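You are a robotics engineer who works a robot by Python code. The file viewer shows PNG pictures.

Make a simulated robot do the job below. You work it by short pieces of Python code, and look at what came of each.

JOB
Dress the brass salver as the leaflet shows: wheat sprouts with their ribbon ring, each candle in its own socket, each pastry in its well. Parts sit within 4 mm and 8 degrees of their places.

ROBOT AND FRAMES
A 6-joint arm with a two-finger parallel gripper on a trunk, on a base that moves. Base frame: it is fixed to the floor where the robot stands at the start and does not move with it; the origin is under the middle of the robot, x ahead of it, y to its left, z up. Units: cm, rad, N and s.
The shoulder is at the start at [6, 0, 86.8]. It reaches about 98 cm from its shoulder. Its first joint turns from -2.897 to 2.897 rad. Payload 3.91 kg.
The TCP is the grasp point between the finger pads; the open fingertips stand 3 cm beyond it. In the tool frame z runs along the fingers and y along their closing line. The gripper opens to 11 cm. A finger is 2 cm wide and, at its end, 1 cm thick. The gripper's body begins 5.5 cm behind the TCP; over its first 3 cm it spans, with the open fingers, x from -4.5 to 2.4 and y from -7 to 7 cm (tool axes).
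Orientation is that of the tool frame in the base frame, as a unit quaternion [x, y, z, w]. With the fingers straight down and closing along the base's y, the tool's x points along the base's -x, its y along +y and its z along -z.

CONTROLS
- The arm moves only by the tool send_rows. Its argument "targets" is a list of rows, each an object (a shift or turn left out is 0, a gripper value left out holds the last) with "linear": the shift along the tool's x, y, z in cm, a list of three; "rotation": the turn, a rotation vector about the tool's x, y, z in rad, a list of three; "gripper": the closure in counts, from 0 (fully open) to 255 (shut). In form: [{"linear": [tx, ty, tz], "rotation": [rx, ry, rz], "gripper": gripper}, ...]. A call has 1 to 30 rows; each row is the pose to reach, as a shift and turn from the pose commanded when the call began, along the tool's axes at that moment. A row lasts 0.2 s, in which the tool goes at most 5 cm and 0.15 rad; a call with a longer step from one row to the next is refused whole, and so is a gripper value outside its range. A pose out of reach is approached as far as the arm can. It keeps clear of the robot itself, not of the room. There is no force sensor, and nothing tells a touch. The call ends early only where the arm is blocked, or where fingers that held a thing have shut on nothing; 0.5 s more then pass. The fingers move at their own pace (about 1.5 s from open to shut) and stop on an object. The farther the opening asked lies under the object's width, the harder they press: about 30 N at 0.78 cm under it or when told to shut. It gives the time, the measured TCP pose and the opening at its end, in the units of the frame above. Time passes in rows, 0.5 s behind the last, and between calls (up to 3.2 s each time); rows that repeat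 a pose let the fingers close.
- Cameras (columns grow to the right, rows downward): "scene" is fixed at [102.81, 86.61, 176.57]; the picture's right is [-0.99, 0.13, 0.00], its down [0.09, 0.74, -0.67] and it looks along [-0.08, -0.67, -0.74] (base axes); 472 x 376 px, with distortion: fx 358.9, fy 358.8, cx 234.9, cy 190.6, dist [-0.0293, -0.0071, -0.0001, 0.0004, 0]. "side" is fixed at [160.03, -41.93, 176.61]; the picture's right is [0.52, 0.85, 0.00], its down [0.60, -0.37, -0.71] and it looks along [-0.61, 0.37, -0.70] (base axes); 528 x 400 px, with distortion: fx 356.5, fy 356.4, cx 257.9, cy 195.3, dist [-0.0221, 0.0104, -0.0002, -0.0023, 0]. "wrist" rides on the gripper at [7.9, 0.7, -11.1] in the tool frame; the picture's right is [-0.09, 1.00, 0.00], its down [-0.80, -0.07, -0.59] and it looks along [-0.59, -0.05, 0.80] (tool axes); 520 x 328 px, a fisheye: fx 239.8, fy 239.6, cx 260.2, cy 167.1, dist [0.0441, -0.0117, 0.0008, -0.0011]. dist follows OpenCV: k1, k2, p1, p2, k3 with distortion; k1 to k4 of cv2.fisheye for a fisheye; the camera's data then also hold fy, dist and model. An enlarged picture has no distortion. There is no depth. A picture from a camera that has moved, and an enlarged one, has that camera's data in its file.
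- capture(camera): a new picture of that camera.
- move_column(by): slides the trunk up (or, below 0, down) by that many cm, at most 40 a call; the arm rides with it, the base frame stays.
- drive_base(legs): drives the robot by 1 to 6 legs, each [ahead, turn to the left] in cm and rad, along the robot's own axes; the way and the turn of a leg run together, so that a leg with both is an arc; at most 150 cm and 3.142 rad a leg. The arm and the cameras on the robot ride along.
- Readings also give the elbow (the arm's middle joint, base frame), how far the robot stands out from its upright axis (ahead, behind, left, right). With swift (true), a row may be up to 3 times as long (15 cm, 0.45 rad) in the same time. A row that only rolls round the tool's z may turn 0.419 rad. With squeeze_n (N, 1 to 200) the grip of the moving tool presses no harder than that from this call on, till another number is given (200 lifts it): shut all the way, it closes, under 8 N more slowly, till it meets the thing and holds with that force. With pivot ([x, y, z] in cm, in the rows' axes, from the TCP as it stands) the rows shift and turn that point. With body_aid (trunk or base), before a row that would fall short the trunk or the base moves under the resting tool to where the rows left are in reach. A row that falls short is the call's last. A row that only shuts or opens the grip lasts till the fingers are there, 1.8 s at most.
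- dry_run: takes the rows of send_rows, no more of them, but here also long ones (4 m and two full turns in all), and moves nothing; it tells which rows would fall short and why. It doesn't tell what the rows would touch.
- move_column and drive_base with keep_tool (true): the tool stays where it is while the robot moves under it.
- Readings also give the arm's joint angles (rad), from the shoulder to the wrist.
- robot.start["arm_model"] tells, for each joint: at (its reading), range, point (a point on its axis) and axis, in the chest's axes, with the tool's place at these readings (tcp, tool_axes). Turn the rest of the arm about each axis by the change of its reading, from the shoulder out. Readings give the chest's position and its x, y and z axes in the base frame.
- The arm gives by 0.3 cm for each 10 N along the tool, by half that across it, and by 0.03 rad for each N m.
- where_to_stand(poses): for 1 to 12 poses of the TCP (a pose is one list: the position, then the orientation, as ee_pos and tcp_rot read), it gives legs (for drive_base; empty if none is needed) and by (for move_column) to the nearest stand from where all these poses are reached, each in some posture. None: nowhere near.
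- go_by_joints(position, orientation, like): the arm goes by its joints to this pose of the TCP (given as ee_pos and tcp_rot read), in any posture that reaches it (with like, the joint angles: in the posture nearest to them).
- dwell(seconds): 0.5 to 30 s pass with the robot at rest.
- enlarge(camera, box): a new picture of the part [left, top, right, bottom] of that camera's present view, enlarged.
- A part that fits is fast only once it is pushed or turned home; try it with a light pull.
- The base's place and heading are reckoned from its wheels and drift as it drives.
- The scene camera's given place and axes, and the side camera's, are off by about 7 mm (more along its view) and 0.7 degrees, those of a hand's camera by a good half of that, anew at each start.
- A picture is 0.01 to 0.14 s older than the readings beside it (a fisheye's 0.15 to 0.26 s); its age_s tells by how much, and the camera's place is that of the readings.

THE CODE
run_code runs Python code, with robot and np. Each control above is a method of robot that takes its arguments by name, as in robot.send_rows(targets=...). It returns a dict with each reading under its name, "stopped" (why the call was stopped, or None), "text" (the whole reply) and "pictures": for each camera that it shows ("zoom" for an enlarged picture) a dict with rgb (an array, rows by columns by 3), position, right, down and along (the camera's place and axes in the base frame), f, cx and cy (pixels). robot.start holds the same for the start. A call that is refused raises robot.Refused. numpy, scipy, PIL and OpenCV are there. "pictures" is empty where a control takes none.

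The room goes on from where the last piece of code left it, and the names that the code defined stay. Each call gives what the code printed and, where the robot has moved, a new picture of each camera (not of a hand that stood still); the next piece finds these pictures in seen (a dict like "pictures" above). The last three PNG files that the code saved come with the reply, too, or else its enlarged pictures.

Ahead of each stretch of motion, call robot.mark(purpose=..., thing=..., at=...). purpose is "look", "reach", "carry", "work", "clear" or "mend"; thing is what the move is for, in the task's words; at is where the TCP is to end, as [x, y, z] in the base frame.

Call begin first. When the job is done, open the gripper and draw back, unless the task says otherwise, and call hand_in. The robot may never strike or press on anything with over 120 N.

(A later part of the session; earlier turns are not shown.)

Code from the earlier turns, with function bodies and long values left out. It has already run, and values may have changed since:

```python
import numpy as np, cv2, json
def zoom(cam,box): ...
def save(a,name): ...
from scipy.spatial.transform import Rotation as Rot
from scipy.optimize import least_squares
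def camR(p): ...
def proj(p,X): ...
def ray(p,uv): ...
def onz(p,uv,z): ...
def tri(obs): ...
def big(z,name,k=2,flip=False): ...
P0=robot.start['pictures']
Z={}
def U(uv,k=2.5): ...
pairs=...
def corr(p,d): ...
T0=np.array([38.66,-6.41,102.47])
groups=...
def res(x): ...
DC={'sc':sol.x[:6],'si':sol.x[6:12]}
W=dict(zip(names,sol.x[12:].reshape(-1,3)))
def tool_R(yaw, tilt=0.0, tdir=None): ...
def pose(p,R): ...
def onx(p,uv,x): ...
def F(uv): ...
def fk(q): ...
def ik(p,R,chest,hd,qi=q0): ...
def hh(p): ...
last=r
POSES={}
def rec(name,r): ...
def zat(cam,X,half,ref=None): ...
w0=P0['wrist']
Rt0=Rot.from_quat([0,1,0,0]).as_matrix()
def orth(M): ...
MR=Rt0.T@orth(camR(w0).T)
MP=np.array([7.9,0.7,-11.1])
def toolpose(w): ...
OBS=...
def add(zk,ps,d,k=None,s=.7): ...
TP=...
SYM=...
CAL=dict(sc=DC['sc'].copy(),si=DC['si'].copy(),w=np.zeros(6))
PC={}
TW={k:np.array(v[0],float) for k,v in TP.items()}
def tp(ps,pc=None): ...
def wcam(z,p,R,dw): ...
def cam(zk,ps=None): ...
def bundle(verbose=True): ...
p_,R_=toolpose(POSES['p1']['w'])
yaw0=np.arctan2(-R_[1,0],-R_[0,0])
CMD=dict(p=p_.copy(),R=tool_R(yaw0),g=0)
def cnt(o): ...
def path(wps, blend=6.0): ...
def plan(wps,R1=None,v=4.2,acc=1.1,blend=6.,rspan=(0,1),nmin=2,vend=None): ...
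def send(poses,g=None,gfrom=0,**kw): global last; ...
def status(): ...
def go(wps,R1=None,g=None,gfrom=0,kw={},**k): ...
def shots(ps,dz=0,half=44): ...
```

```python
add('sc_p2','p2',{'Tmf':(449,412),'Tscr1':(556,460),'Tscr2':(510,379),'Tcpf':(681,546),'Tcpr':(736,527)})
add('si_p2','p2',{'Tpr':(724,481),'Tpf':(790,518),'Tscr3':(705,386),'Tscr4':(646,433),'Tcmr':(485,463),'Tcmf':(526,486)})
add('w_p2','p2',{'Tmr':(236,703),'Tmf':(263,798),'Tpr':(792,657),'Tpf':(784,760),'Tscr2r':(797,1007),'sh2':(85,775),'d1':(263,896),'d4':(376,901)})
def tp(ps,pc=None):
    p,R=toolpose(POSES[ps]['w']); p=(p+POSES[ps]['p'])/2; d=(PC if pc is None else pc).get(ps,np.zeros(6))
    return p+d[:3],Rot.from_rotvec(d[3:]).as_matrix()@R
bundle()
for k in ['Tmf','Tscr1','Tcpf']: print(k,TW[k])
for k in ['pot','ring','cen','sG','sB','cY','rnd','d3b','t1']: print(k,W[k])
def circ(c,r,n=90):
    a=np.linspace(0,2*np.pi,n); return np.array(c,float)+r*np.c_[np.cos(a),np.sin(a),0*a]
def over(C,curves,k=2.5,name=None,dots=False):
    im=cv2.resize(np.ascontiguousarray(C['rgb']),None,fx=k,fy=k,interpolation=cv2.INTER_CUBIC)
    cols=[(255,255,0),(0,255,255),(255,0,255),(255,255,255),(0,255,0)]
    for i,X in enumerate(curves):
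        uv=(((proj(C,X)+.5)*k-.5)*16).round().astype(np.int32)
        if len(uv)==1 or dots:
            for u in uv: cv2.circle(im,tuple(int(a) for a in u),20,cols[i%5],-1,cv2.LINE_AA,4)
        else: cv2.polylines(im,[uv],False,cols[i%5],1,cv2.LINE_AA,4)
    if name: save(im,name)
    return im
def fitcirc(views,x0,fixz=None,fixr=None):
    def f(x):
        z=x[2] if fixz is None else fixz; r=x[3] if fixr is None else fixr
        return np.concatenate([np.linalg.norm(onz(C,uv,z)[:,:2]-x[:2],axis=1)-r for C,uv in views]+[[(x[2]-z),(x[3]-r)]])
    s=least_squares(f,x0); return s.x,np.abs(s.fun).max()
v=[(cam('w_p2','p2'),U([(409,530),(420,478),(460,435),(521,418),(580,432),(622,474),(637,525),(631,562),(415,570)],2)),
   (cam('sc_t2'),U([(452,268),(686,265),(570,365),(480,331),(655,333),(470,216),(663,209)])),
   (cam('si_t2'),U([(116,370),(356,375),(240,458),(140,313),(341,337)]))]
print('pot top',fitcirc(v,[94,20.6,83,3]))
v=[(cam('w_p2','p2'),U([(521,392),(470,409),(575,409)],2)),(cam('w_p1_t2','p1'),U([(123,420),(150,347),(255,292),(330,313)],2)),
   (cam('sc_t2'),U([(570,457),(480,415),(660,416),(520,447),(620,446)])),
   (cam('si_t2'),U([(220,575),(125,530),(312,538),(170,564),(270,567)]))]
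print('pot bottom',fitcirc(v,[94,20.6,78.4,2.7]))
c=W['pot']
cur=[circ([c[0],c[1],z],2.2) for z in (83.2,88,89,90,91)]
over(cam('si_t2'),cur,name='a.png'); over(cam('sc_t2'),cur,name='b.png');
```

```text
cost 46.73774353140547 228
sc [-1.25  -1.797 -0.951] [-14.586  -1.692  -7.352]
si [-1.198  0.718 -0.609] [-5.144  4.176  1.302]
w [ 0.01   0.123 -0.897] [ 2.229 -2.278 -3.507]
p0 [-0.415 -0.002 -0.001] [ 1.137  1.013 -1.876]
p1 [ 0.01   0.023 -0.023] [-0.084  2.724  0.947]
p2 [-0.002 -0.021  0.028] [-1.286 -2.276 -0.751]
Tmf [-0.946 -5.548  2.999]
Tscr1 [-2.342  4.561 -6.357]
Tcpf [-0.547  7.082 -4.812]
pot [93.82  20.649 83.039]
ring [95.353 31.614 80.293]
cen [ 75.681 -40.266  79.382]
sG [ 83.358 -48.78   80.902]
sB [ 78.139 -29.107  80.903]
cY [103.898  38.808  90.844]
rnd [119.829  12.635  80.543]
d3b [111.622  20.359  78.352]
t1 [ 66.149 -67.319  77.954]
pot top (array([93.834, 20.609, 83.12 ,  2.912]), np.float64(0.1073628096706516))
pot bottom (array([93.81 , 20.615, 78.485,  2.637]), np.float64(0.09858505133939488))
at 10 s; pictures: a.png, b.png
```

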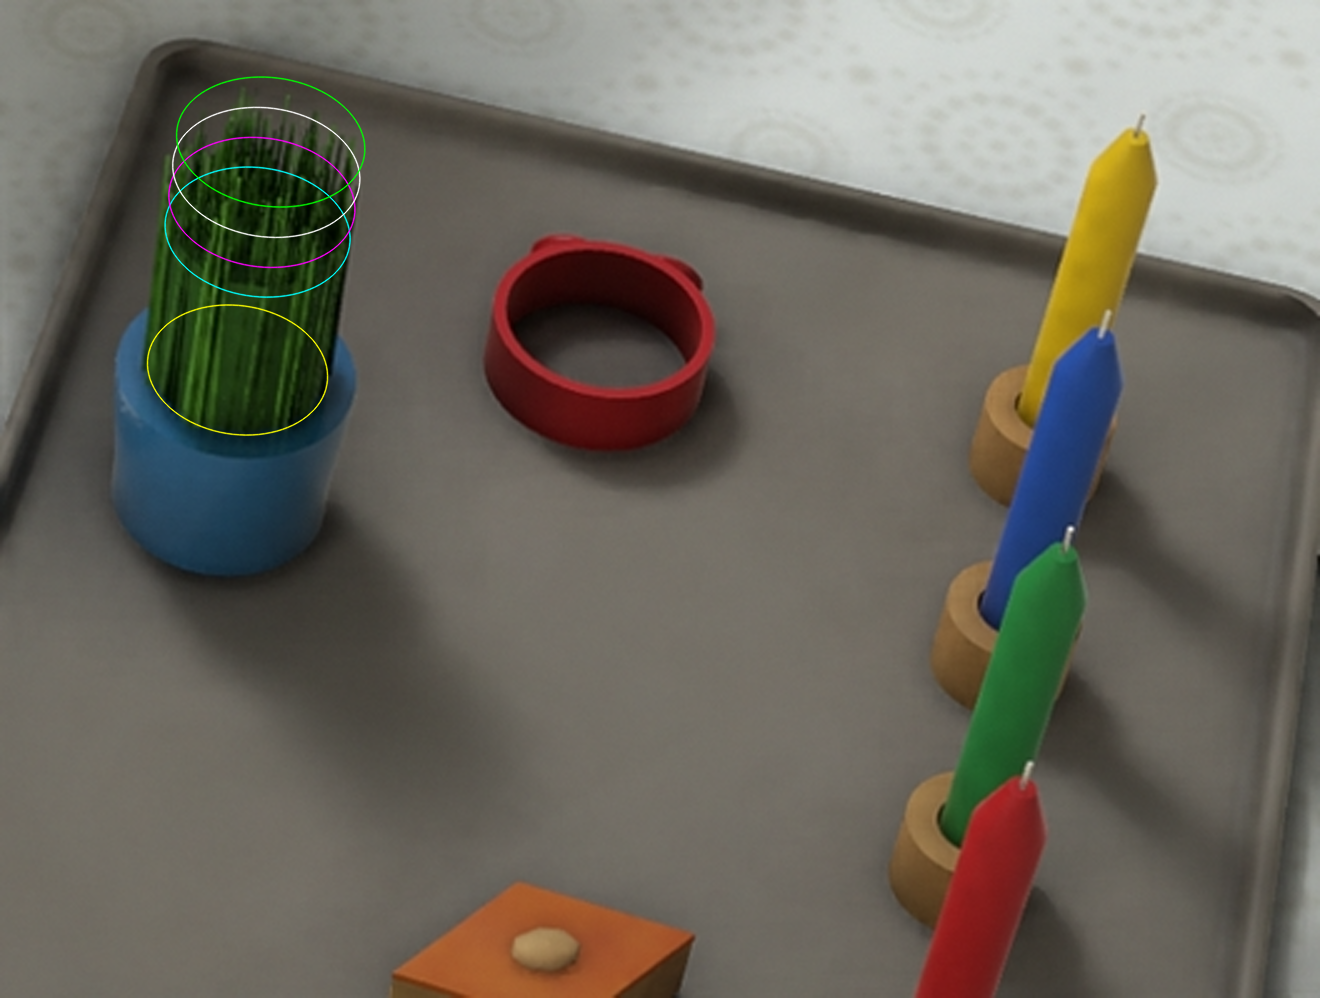

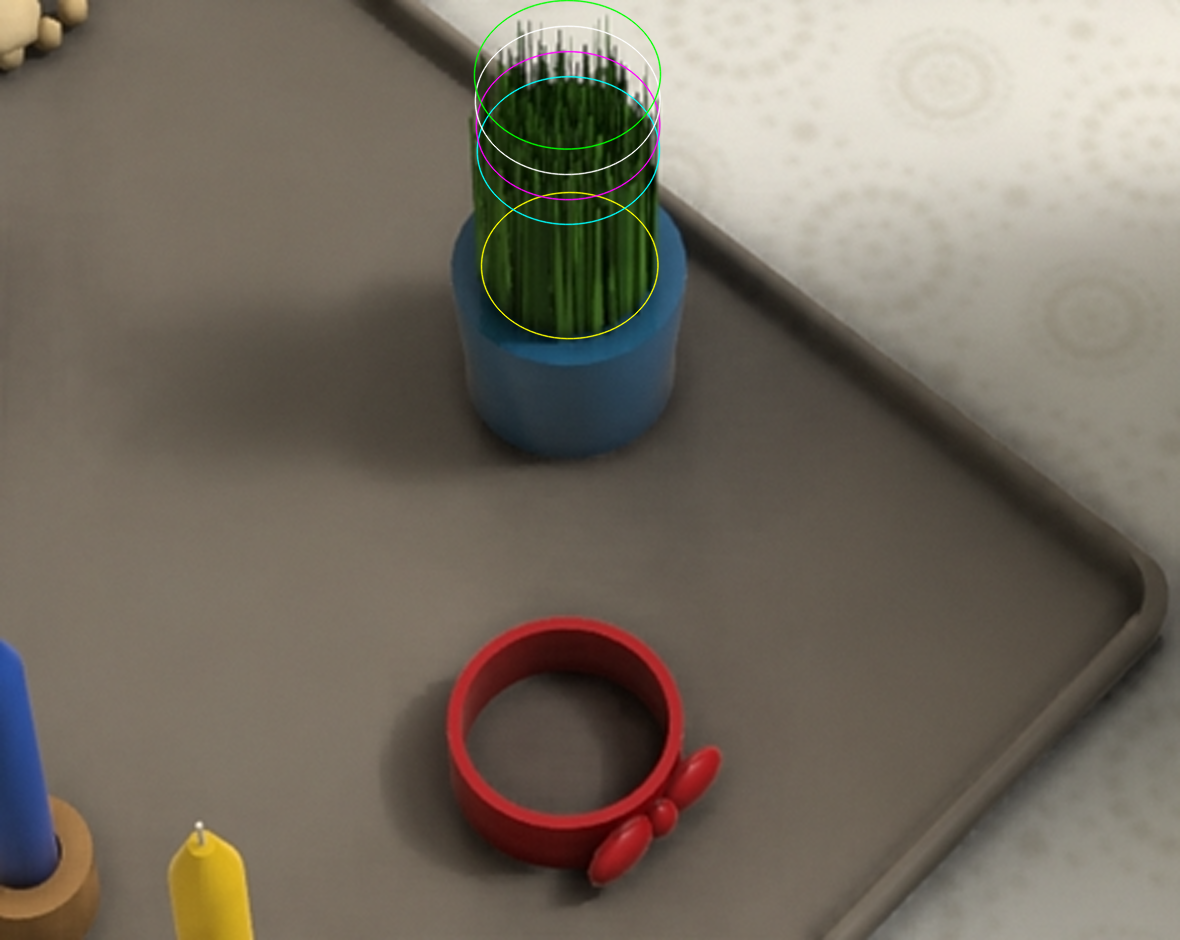

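```python
CMD['p']=CMD['p']+[-.13,-.09,0]
robot.mark(purpose='reach',thing='wheat sprouts',at=[93.82,20.62,84.95])
go([[93.82,20.62,84.95]],g=cnt(7.6),v=2.5,acc=.8,vend=.4)
def grip(g,n=None):
    kw={} if n is None else dict(squeeze_n=n)
    return send([(CMD['p'],CMD['R'])],g,**kw)
if not last['stopped']:
    grip(255,20)
rec('p3',last); shots('p3',0)
Z['w_p3']=zoom('wrist',[170,40,350,200]); big(Z['w_p3'],'c.png',2)
```

```text
t 13.1 cmd [93.82 20.62 84.95] cam-cmd [-0.102 -0.028  0.114] read-cmd [ 0.01  0.03 -0.02] rot mrad [ 1.094 -0.27   2.395] open 7.61 chest z 110.55 q [-0.119, 0.737, 0.0, 1.977, 0.0, 0.429, 0.119]
t 16.1 cmd [93.82 20.62 84.95] cam-cmd [ 0.138 -0.006  0.051] read-cmd [ 0.08 -0.11  0.16] rot mrad [-1.376  0.857  0.943] open 0.0 chest z 110.55 q [-0.119, 0.738, 0.0, 1.974, -0.002, 0.433, 0.119]
p3 [93.9  20.51 85.11] cam in tool [  7.804   0.786 -11.   ] [[-0.0882, 0.9961, 0.0016], [-0.8023, -0.07, -0.5928], [-0.5904, -0.0535, 0.8053]]
at 16 s; pictures: scene, wrist, side, a.png, b.png, c.png
```

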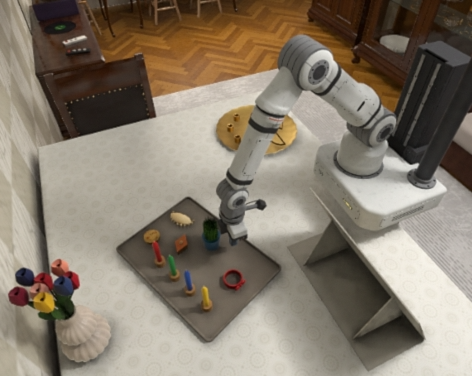

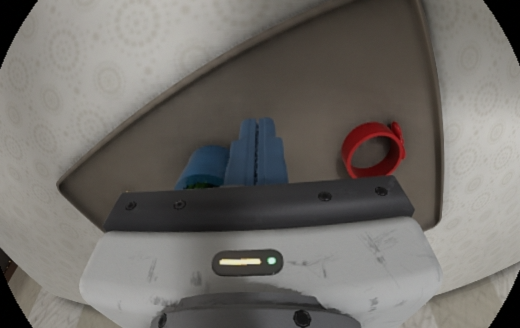

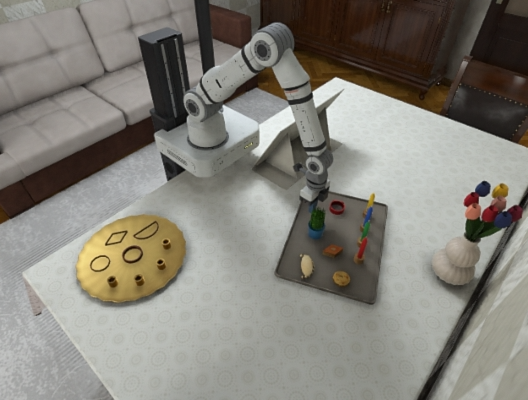

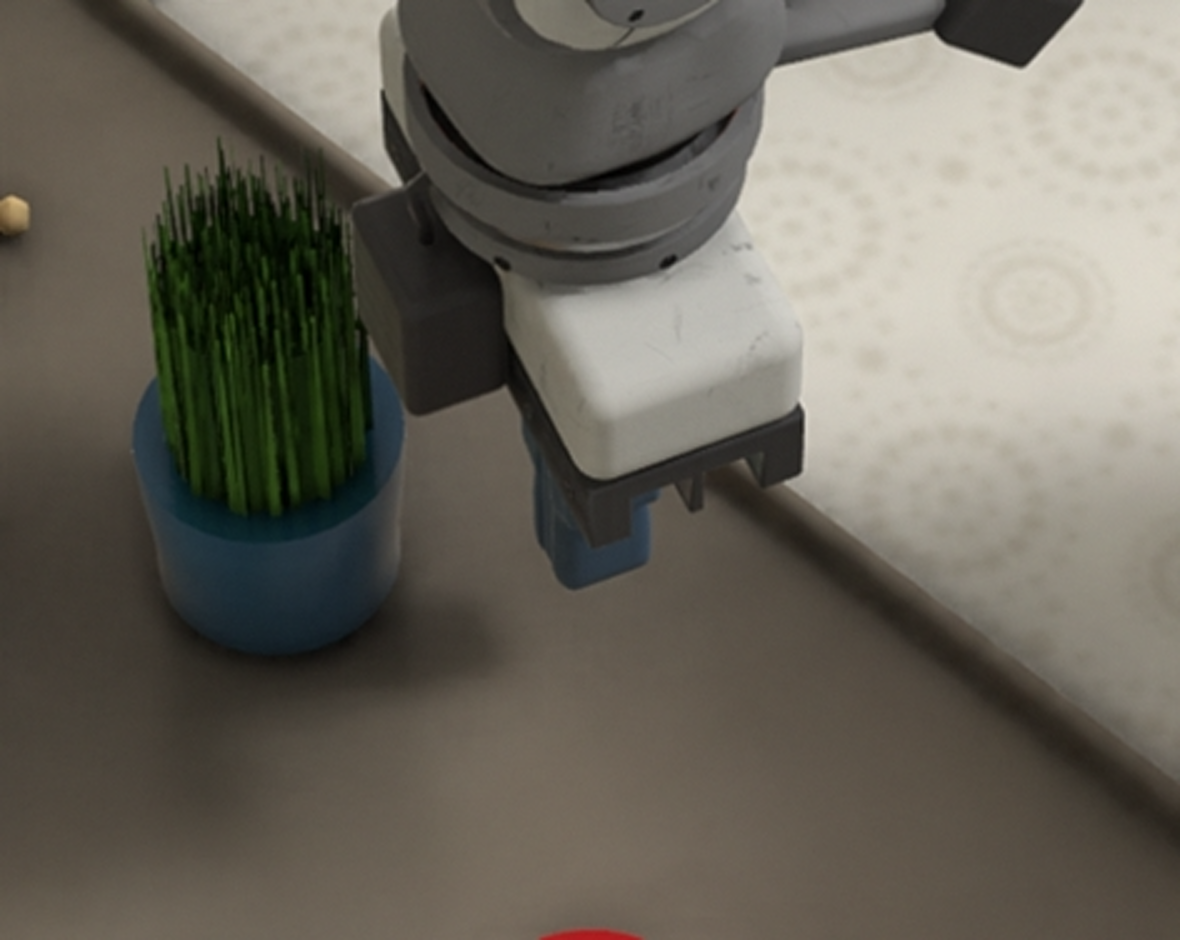

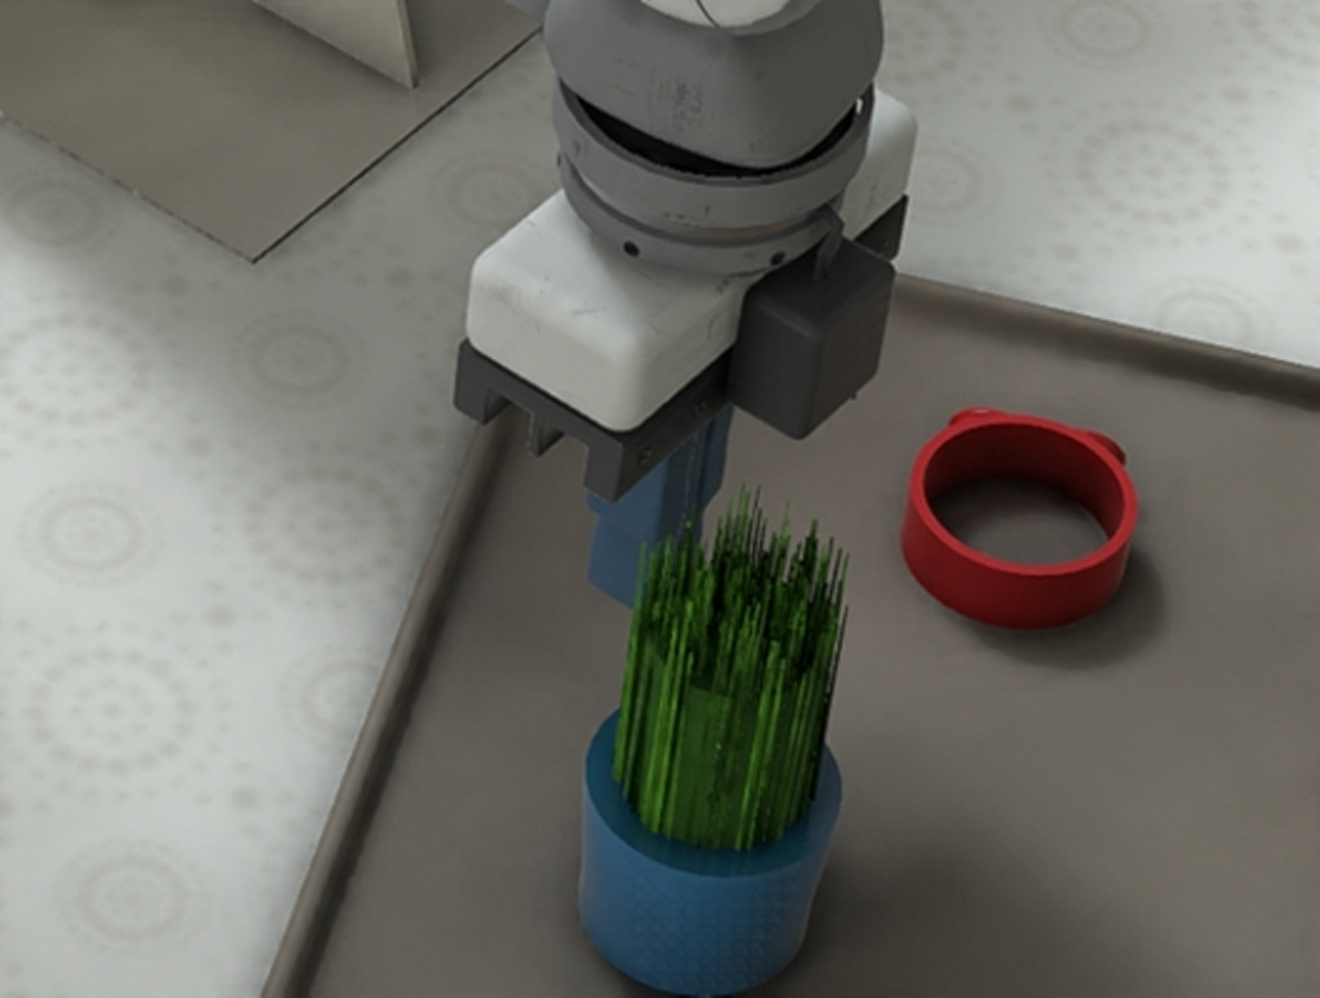

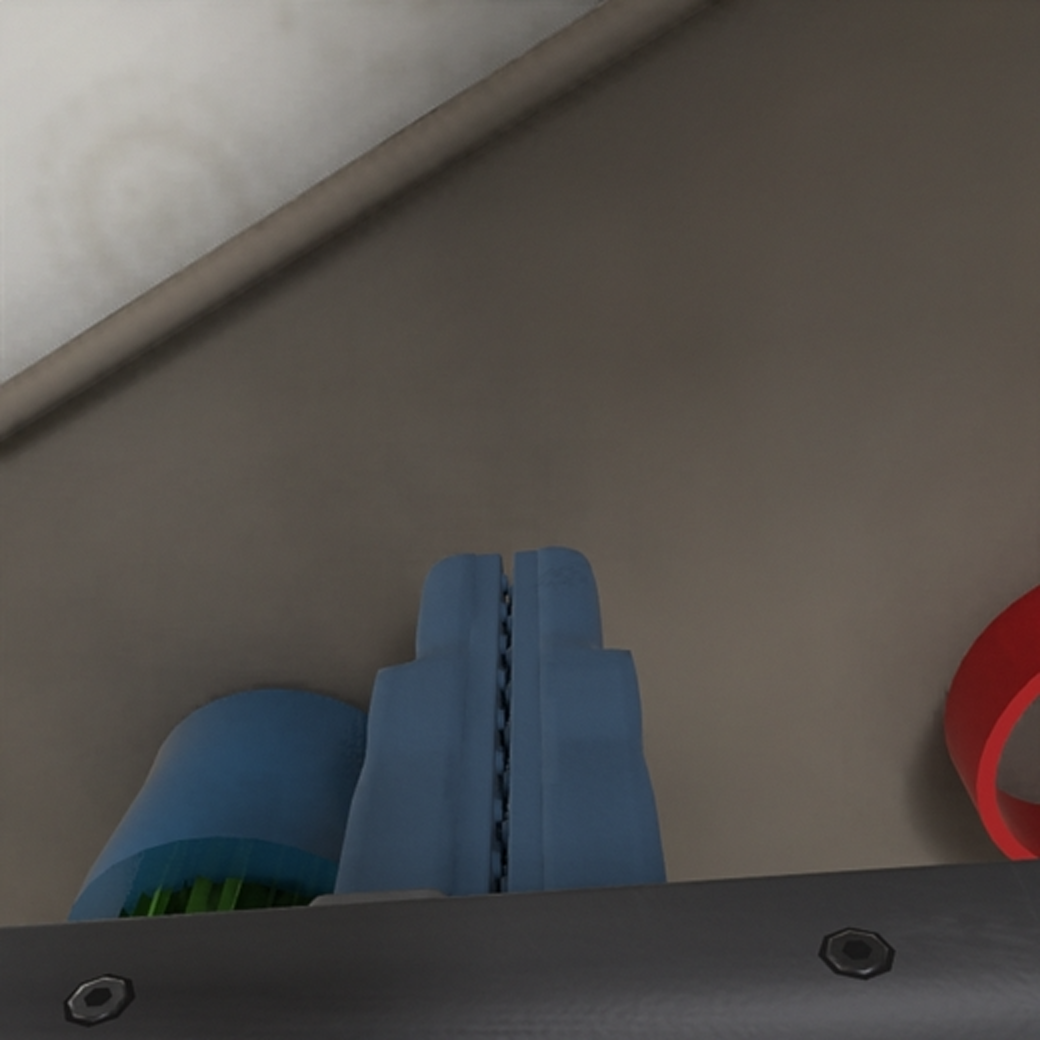

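```python
import os
print(sorted(f for f in os.listdir('.') if f.endswith('.png')))
print(last['text'], list(last['pictures']))
Z['sc_pot2']=zoom('scene',[172,205,252,268]); big(Z['sc_pot2'],'a.png',2.5)
Z['si_pot2']=zoom('side',[275,190,363,256]); big(Z['si_pot2'],'b.png',2.5)
```

```text
['a.png', 'b.png', 'c.png']
time: 16.1
ee_pos: [93.9, 20.51, 85.11]
tcp_rot: [-0.135, 0.991, 0.0, 0.0]
opening: 0.0
joint angles: [-0.119, 0.738, 0.0, 1.974, -0.002, 0.433, 0.119]
elbow: [76.19, 13.46, 136.74]
joints allow a turn about the tool's z of: [2.793, -3.142]
trunk travel left (down, up): [-52.2, 8.8]
robot x, y, heading: [43.23, 0.5, 0.271]
stands out: [59.2, 26.0, 26.3, 26.3]
chest position: [43.18, 0.64, 110.55]
chest axes: [[0.9638, 0.2666, -0.0002], [-0.2666, 0.9638, 0.0], [0.0002, 0.0001, 1.0]] []
at 16 s; pictures: a.png, b.png
```

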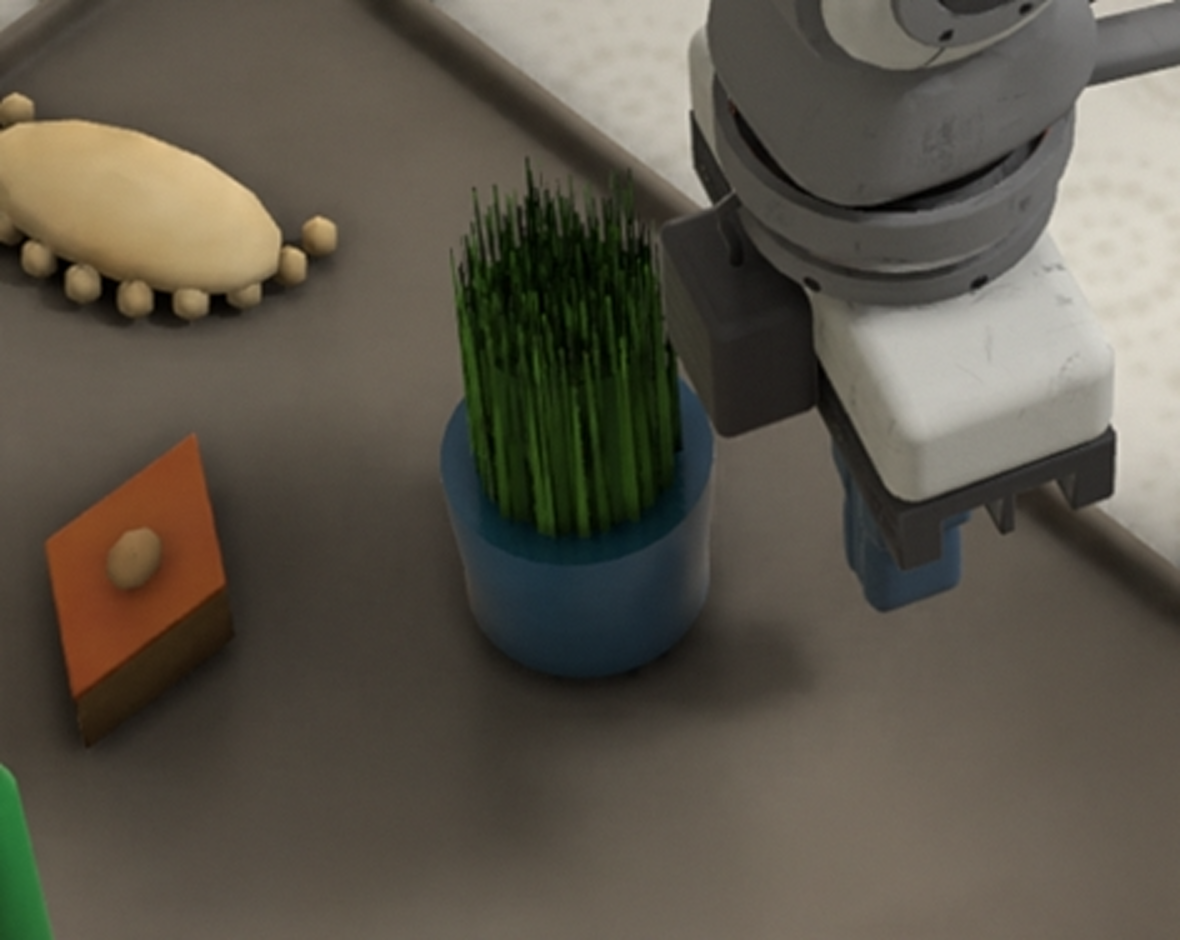

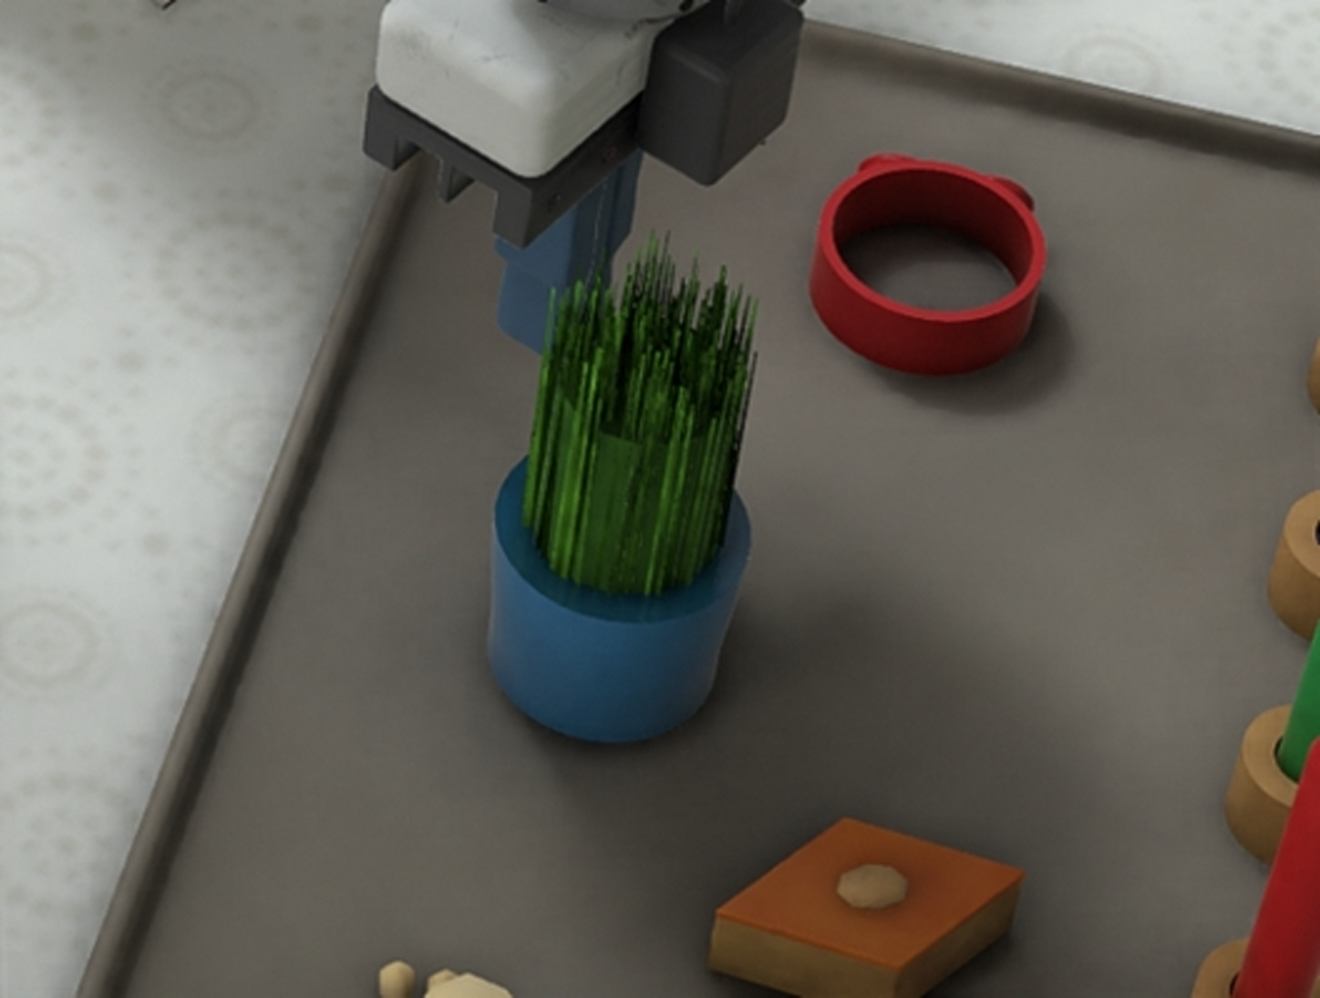

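```python
v=[(cam('w_p3','p3'),U([(80,900),(130,860),(230,837),(300,846),(340,862)],2)),
   (cam('sc_pot2'),U([(441,455),(713,440),(580,563),(464,399),(682,378),(490,530),(670,527)])),
   (cam('si_pot2'),U([(495,520),(751,535),(630,622),(527,454),(735,487)]))]
x,e=fitcirc(v,[100,19,83,3]); print('pot top',x,e)
v=[(cam('w_p3','p3'),U([(270,688),(200,710),(350,705)],2)),
   (cam('sc_pot2'),U([(585,677),(500,646),(680,636)])),
   (cam('si_pot2'),U([(610,742),(520,708),(690,715)]))]
print('pot bottom',fitcirc(v,[100,19,78.4,2.7],fixz=78.35))
POT=x[:2].copy()
cur=[circ(x[:3],x[3]),circ([93.83,20.61,83.1],2.9),circ([93.83,20.61,82],.05),circ([x[0],x[1],90.5],2.2)]
over(cam('si_pot2'),cur,name='a.png'); over(cam('sc_pot2'),cur,name='b.png'); over(cam('w_p3','p3'),cur,2,name='c.png');
```

```text
pot top [100.469  17.449  83.202   2.889] 0.16215607789446107
pot bottom (array([100.519,  17.456,  78.35 ,   2.528]), np.float64(0.0489144284744949))
at 16 s; pictures: a.png, b.png, c.png
```

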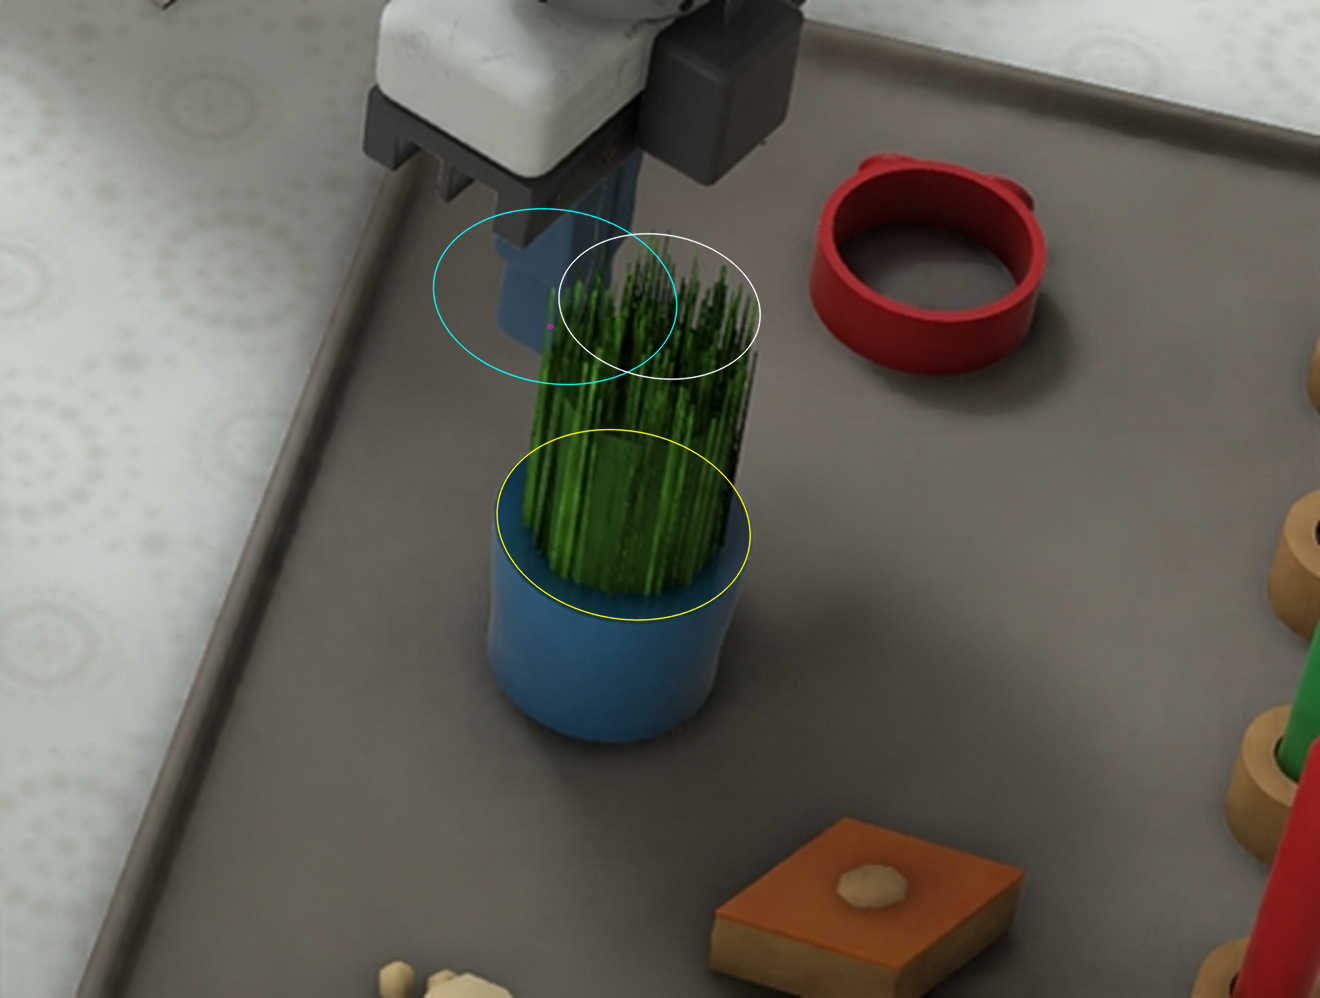

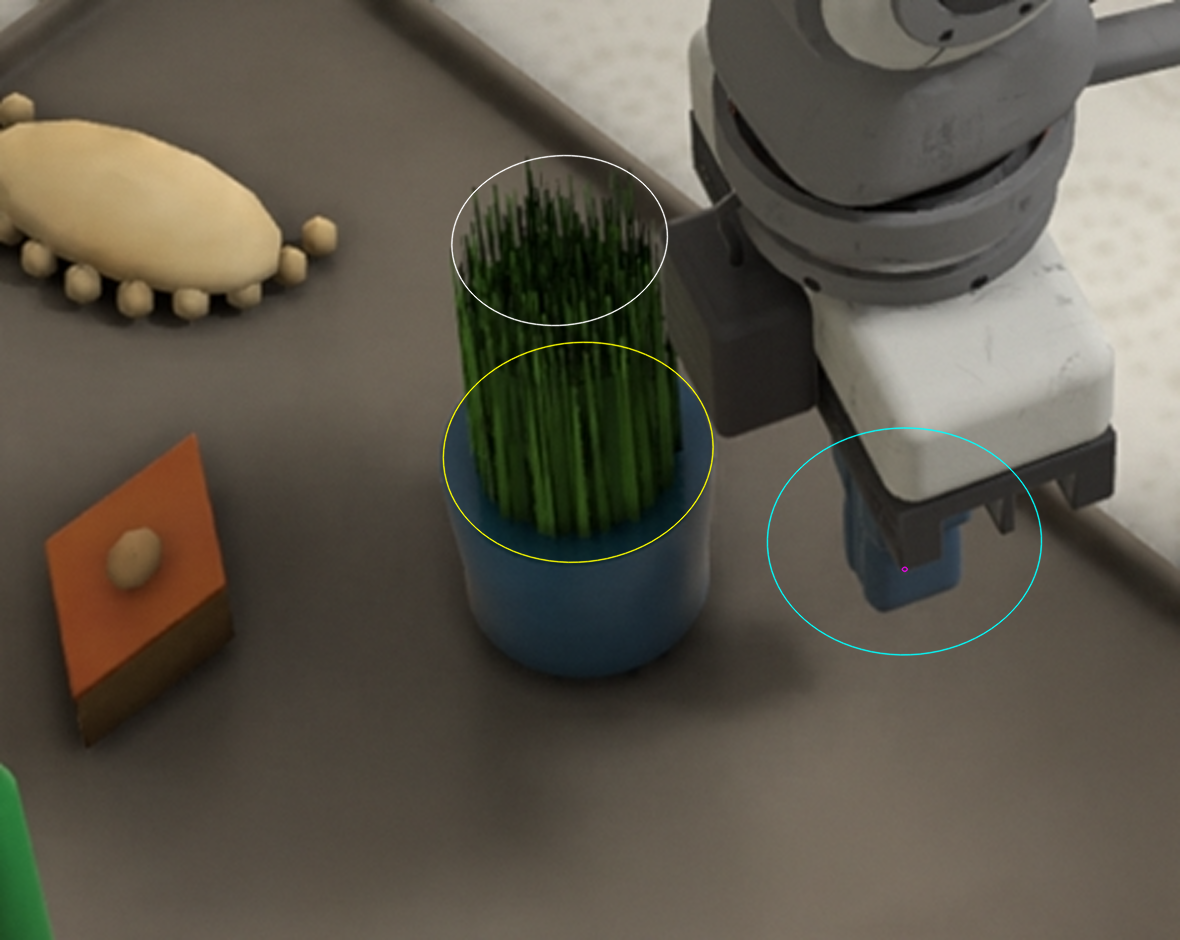

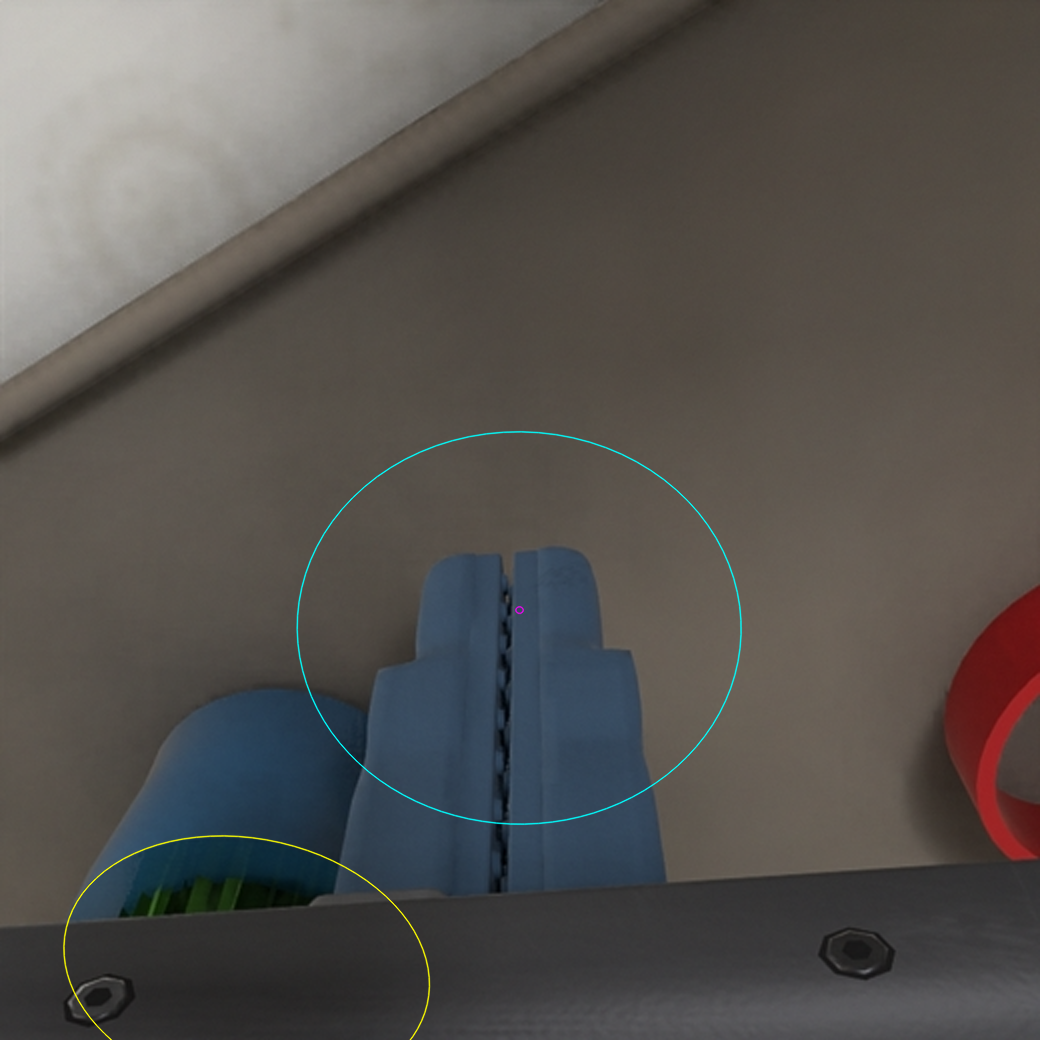

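```python
robot.mark(purpose='mend',thing='wheat sprouts',at=[100.48,17.48,85.2])
fw=np.array([np.cos(yaw0),np.sin(yaw0),0]); lf=np.array([-np.sin(yaw0),np.cos(yaw0),0])
tgt=np.array([100.48,17.48,85.2])
a=tgt-5.6*fw+[0,0,3.3]
ps=plan([CMD['p']+[0,0,2.5],a,tgt+[0,0,3.3],tgt],v=1.1,acc=.3,vend=.2,blend=[2,1.5,2])
print(len(ps),[round(float((p-tgt)@fw),1) for p,_ in ps])
send(ps,cnt(8.4),squeeze_n=200)
rec('p4',last); shots('p4',0)
Z['w_p4']=zoom('wrist',[170,40,350,200]); big(Z['w_p4'],'c.png',2)
```

```text
18 [-5.6, -5.6, -5.6, -5.6, -5.6, -5.6, -5.6, -5.2, -4.2, -3.1, -2.0, -1.0, -0.2, -0.0, 0.0, 0.0, 0.0, 0.0]
t 20.1 cmd [100.48  17.48  85.2 ] cam-cmd [0.117 0.01  0.031] read-cmd [ 0.03  0.03 -0.02] rot mrad [-0.941  3.597  1.148] open 8.43 chest z 110.55 q [-0.019, 0.806, 0.0, 1.792, -0.002, 0.545, 0.021]
p4 [100.51  17.51  85.18] cam in tool [  7.828   0.629 -11.148] [[-0.088, 0.9962, -0.0011], [-0.8013, -0.0713, -0.594], [-0.5918, -0.0512, 0.8045]]
at 20 s; pictures: scene, wrist, side, a.png, b.png, c.png
```

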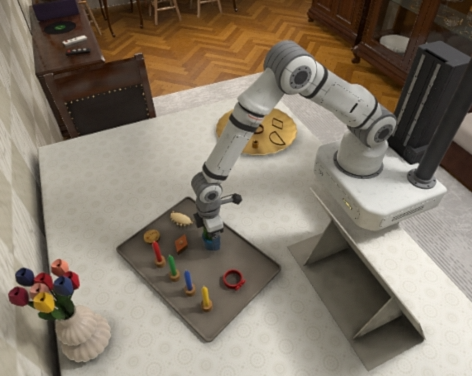

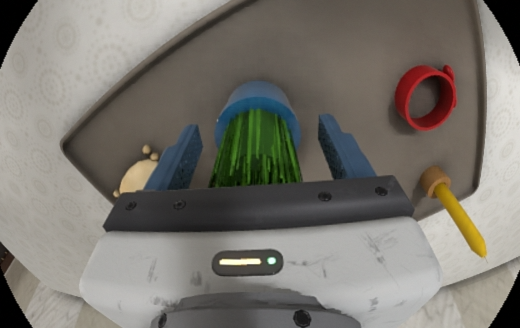

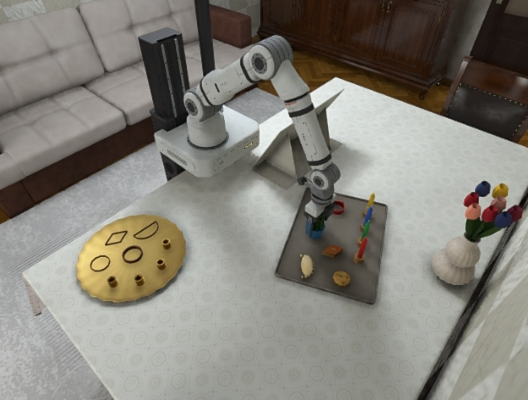

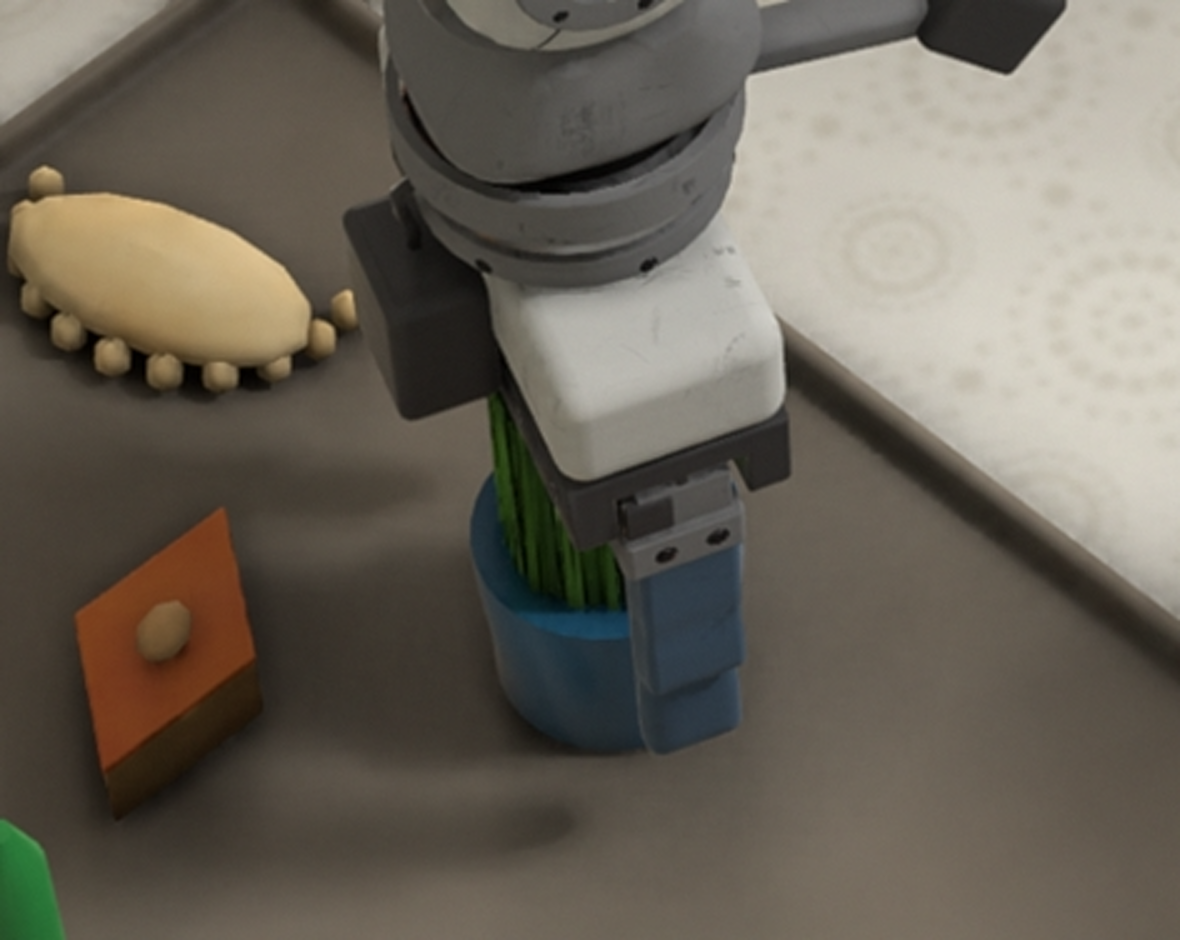

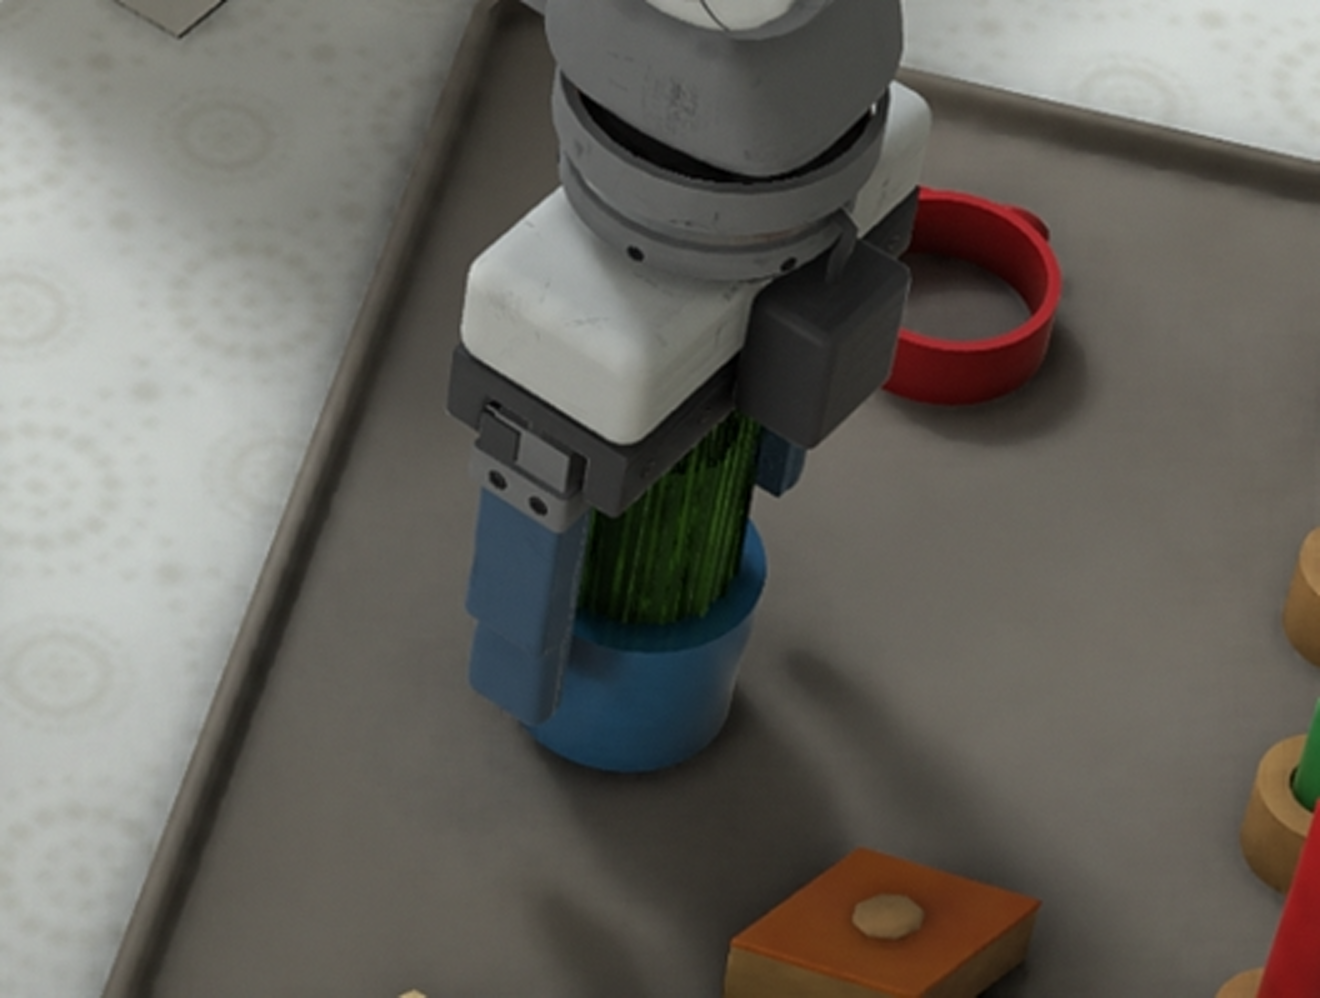

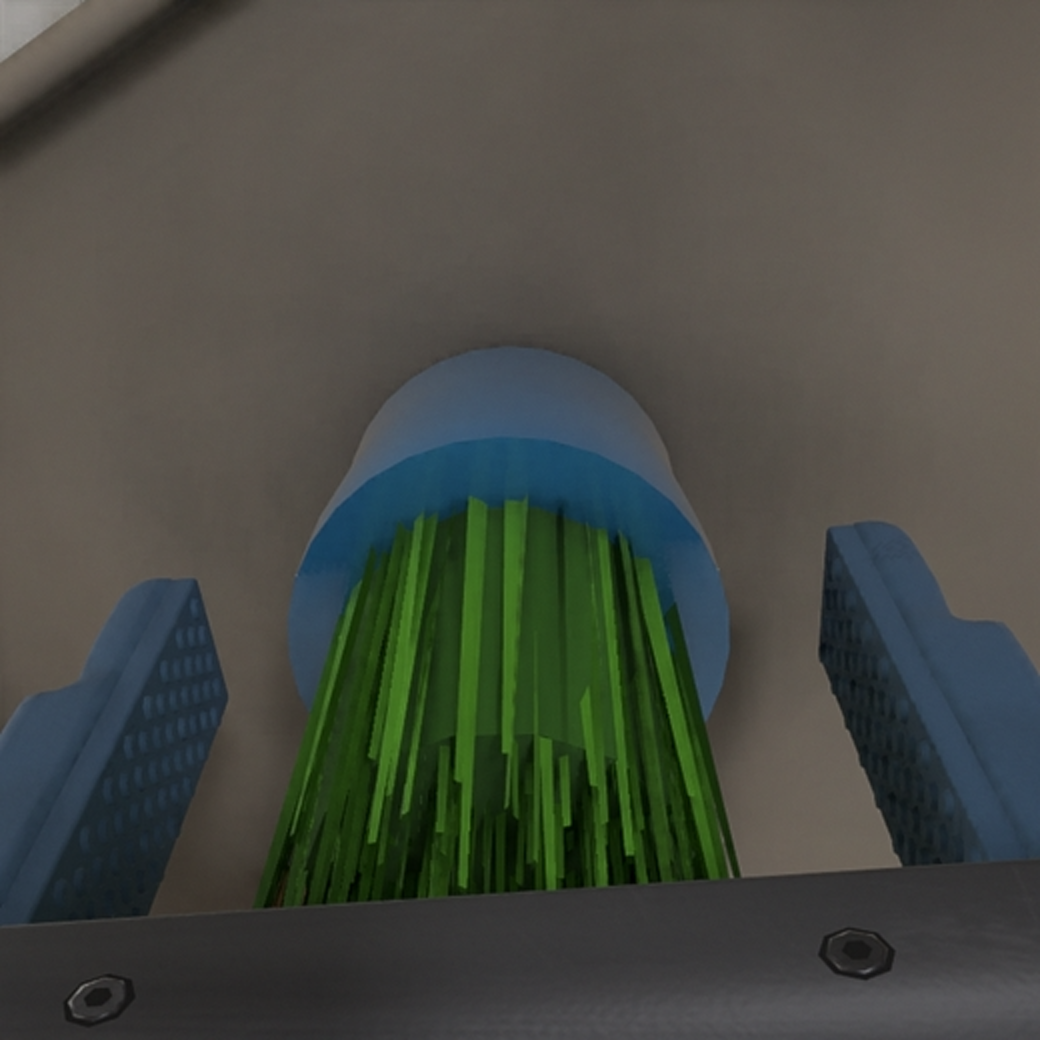

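```python
add('sc_p4','p4',{'Tcpf':(666,555),'Tcpr':(717,537)})
add('si_p4','p4',{'Tpf':(778,497),'Tscr4':(648,469),'Tcmr':(498,480),'Tcmf':(538,504)})
add('w_p4','p4',{'Tmr':(196,579),'Tmf':(229,697),'Tpr':(828,527),'Tpf':(819,651),'Tscr2r':(857,952),'Tscr3r':(98,999)})
bundle()
v=[(cam('w_p4','p4'),U([(288,625),(300,565),(340,510),(420,455),(505,437),(600,452),(680,508),(718,570),(730,630),(720,690),(300,695)],2)),
   (cam('sc_pot2'),U([(441,455),(713,440),(580,563),(464,399),(682,378)])),
   (cam('si_pot2'),U([(495,520),(751,535),(630,622),(527,454),(735,487)]))]
x,e=fitcirc(v,[100,19,83,3]); print('pot top',x,e)
def intool(ps,X):
    p,R=tp(ps); return (np.array(X)-p)@R
print(intool('p4',x[:3]))
cur=[circ(x[:3],x[3]),circ([x[0],x[1],78.35],2.55),circ([x[0],x[1],88.2],2.05)]
over(cam('w_p4','p4'),cur,2,name='c.png');
for k in ['Tmf','Tscr1','Tcpf']: print(k,TW[k])
for k in ['ring','cen','sG','sB','cY','rnd','d3b','t1']: print(k,W[k])
```

```text
cost 51.144050824646214 252
sc [-1.214 -1.804 -0.938] [-14.725  -2.077  -7.905]
si [-1.207  0.65  -0.559] [-5.287  3.868  0.754]
w [ 0.01   0.128 -0.902] [ 2.251 -2.498 -2.815]
p0 [-0.411 -0.004 -0.013] [ 1.068  0.978 -2.511]
p1 [ 0.021  0.004 -0.017] [-0.259  2.703  0.988]
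p2 [ 0.03  -0.047  0.031] [-1.301 -2.215 -0.92 ]
p4 [-0.044  0.046  0.002] [-0.585 -0.068 -0.481]
pot top [100.517  17.463  83.178   2.907] 0.07078887327871497
[ 0.007 -0.08   2.029]
Tmf [-0.945 -5.546  2.998]
Tscr1 [-2.338  4.565 -6.358]
Tcpf [-0.545  7.09  -4.818]
ring [95.396 31.585 80.289]
cen [ 75.68  -40.302  79.38 ]
sG [ 83.351 -48.824  80.902]
sB [ 78.144 -29.141  80.903]
cY [103.944  38.777  90.847]
rnd [119.868  12.587  80.55 ]
d3b [111.664  20.317  78.354]
t1 [ 66.13  -67.358  77.951]
at 20 s; pictures: c.png
```

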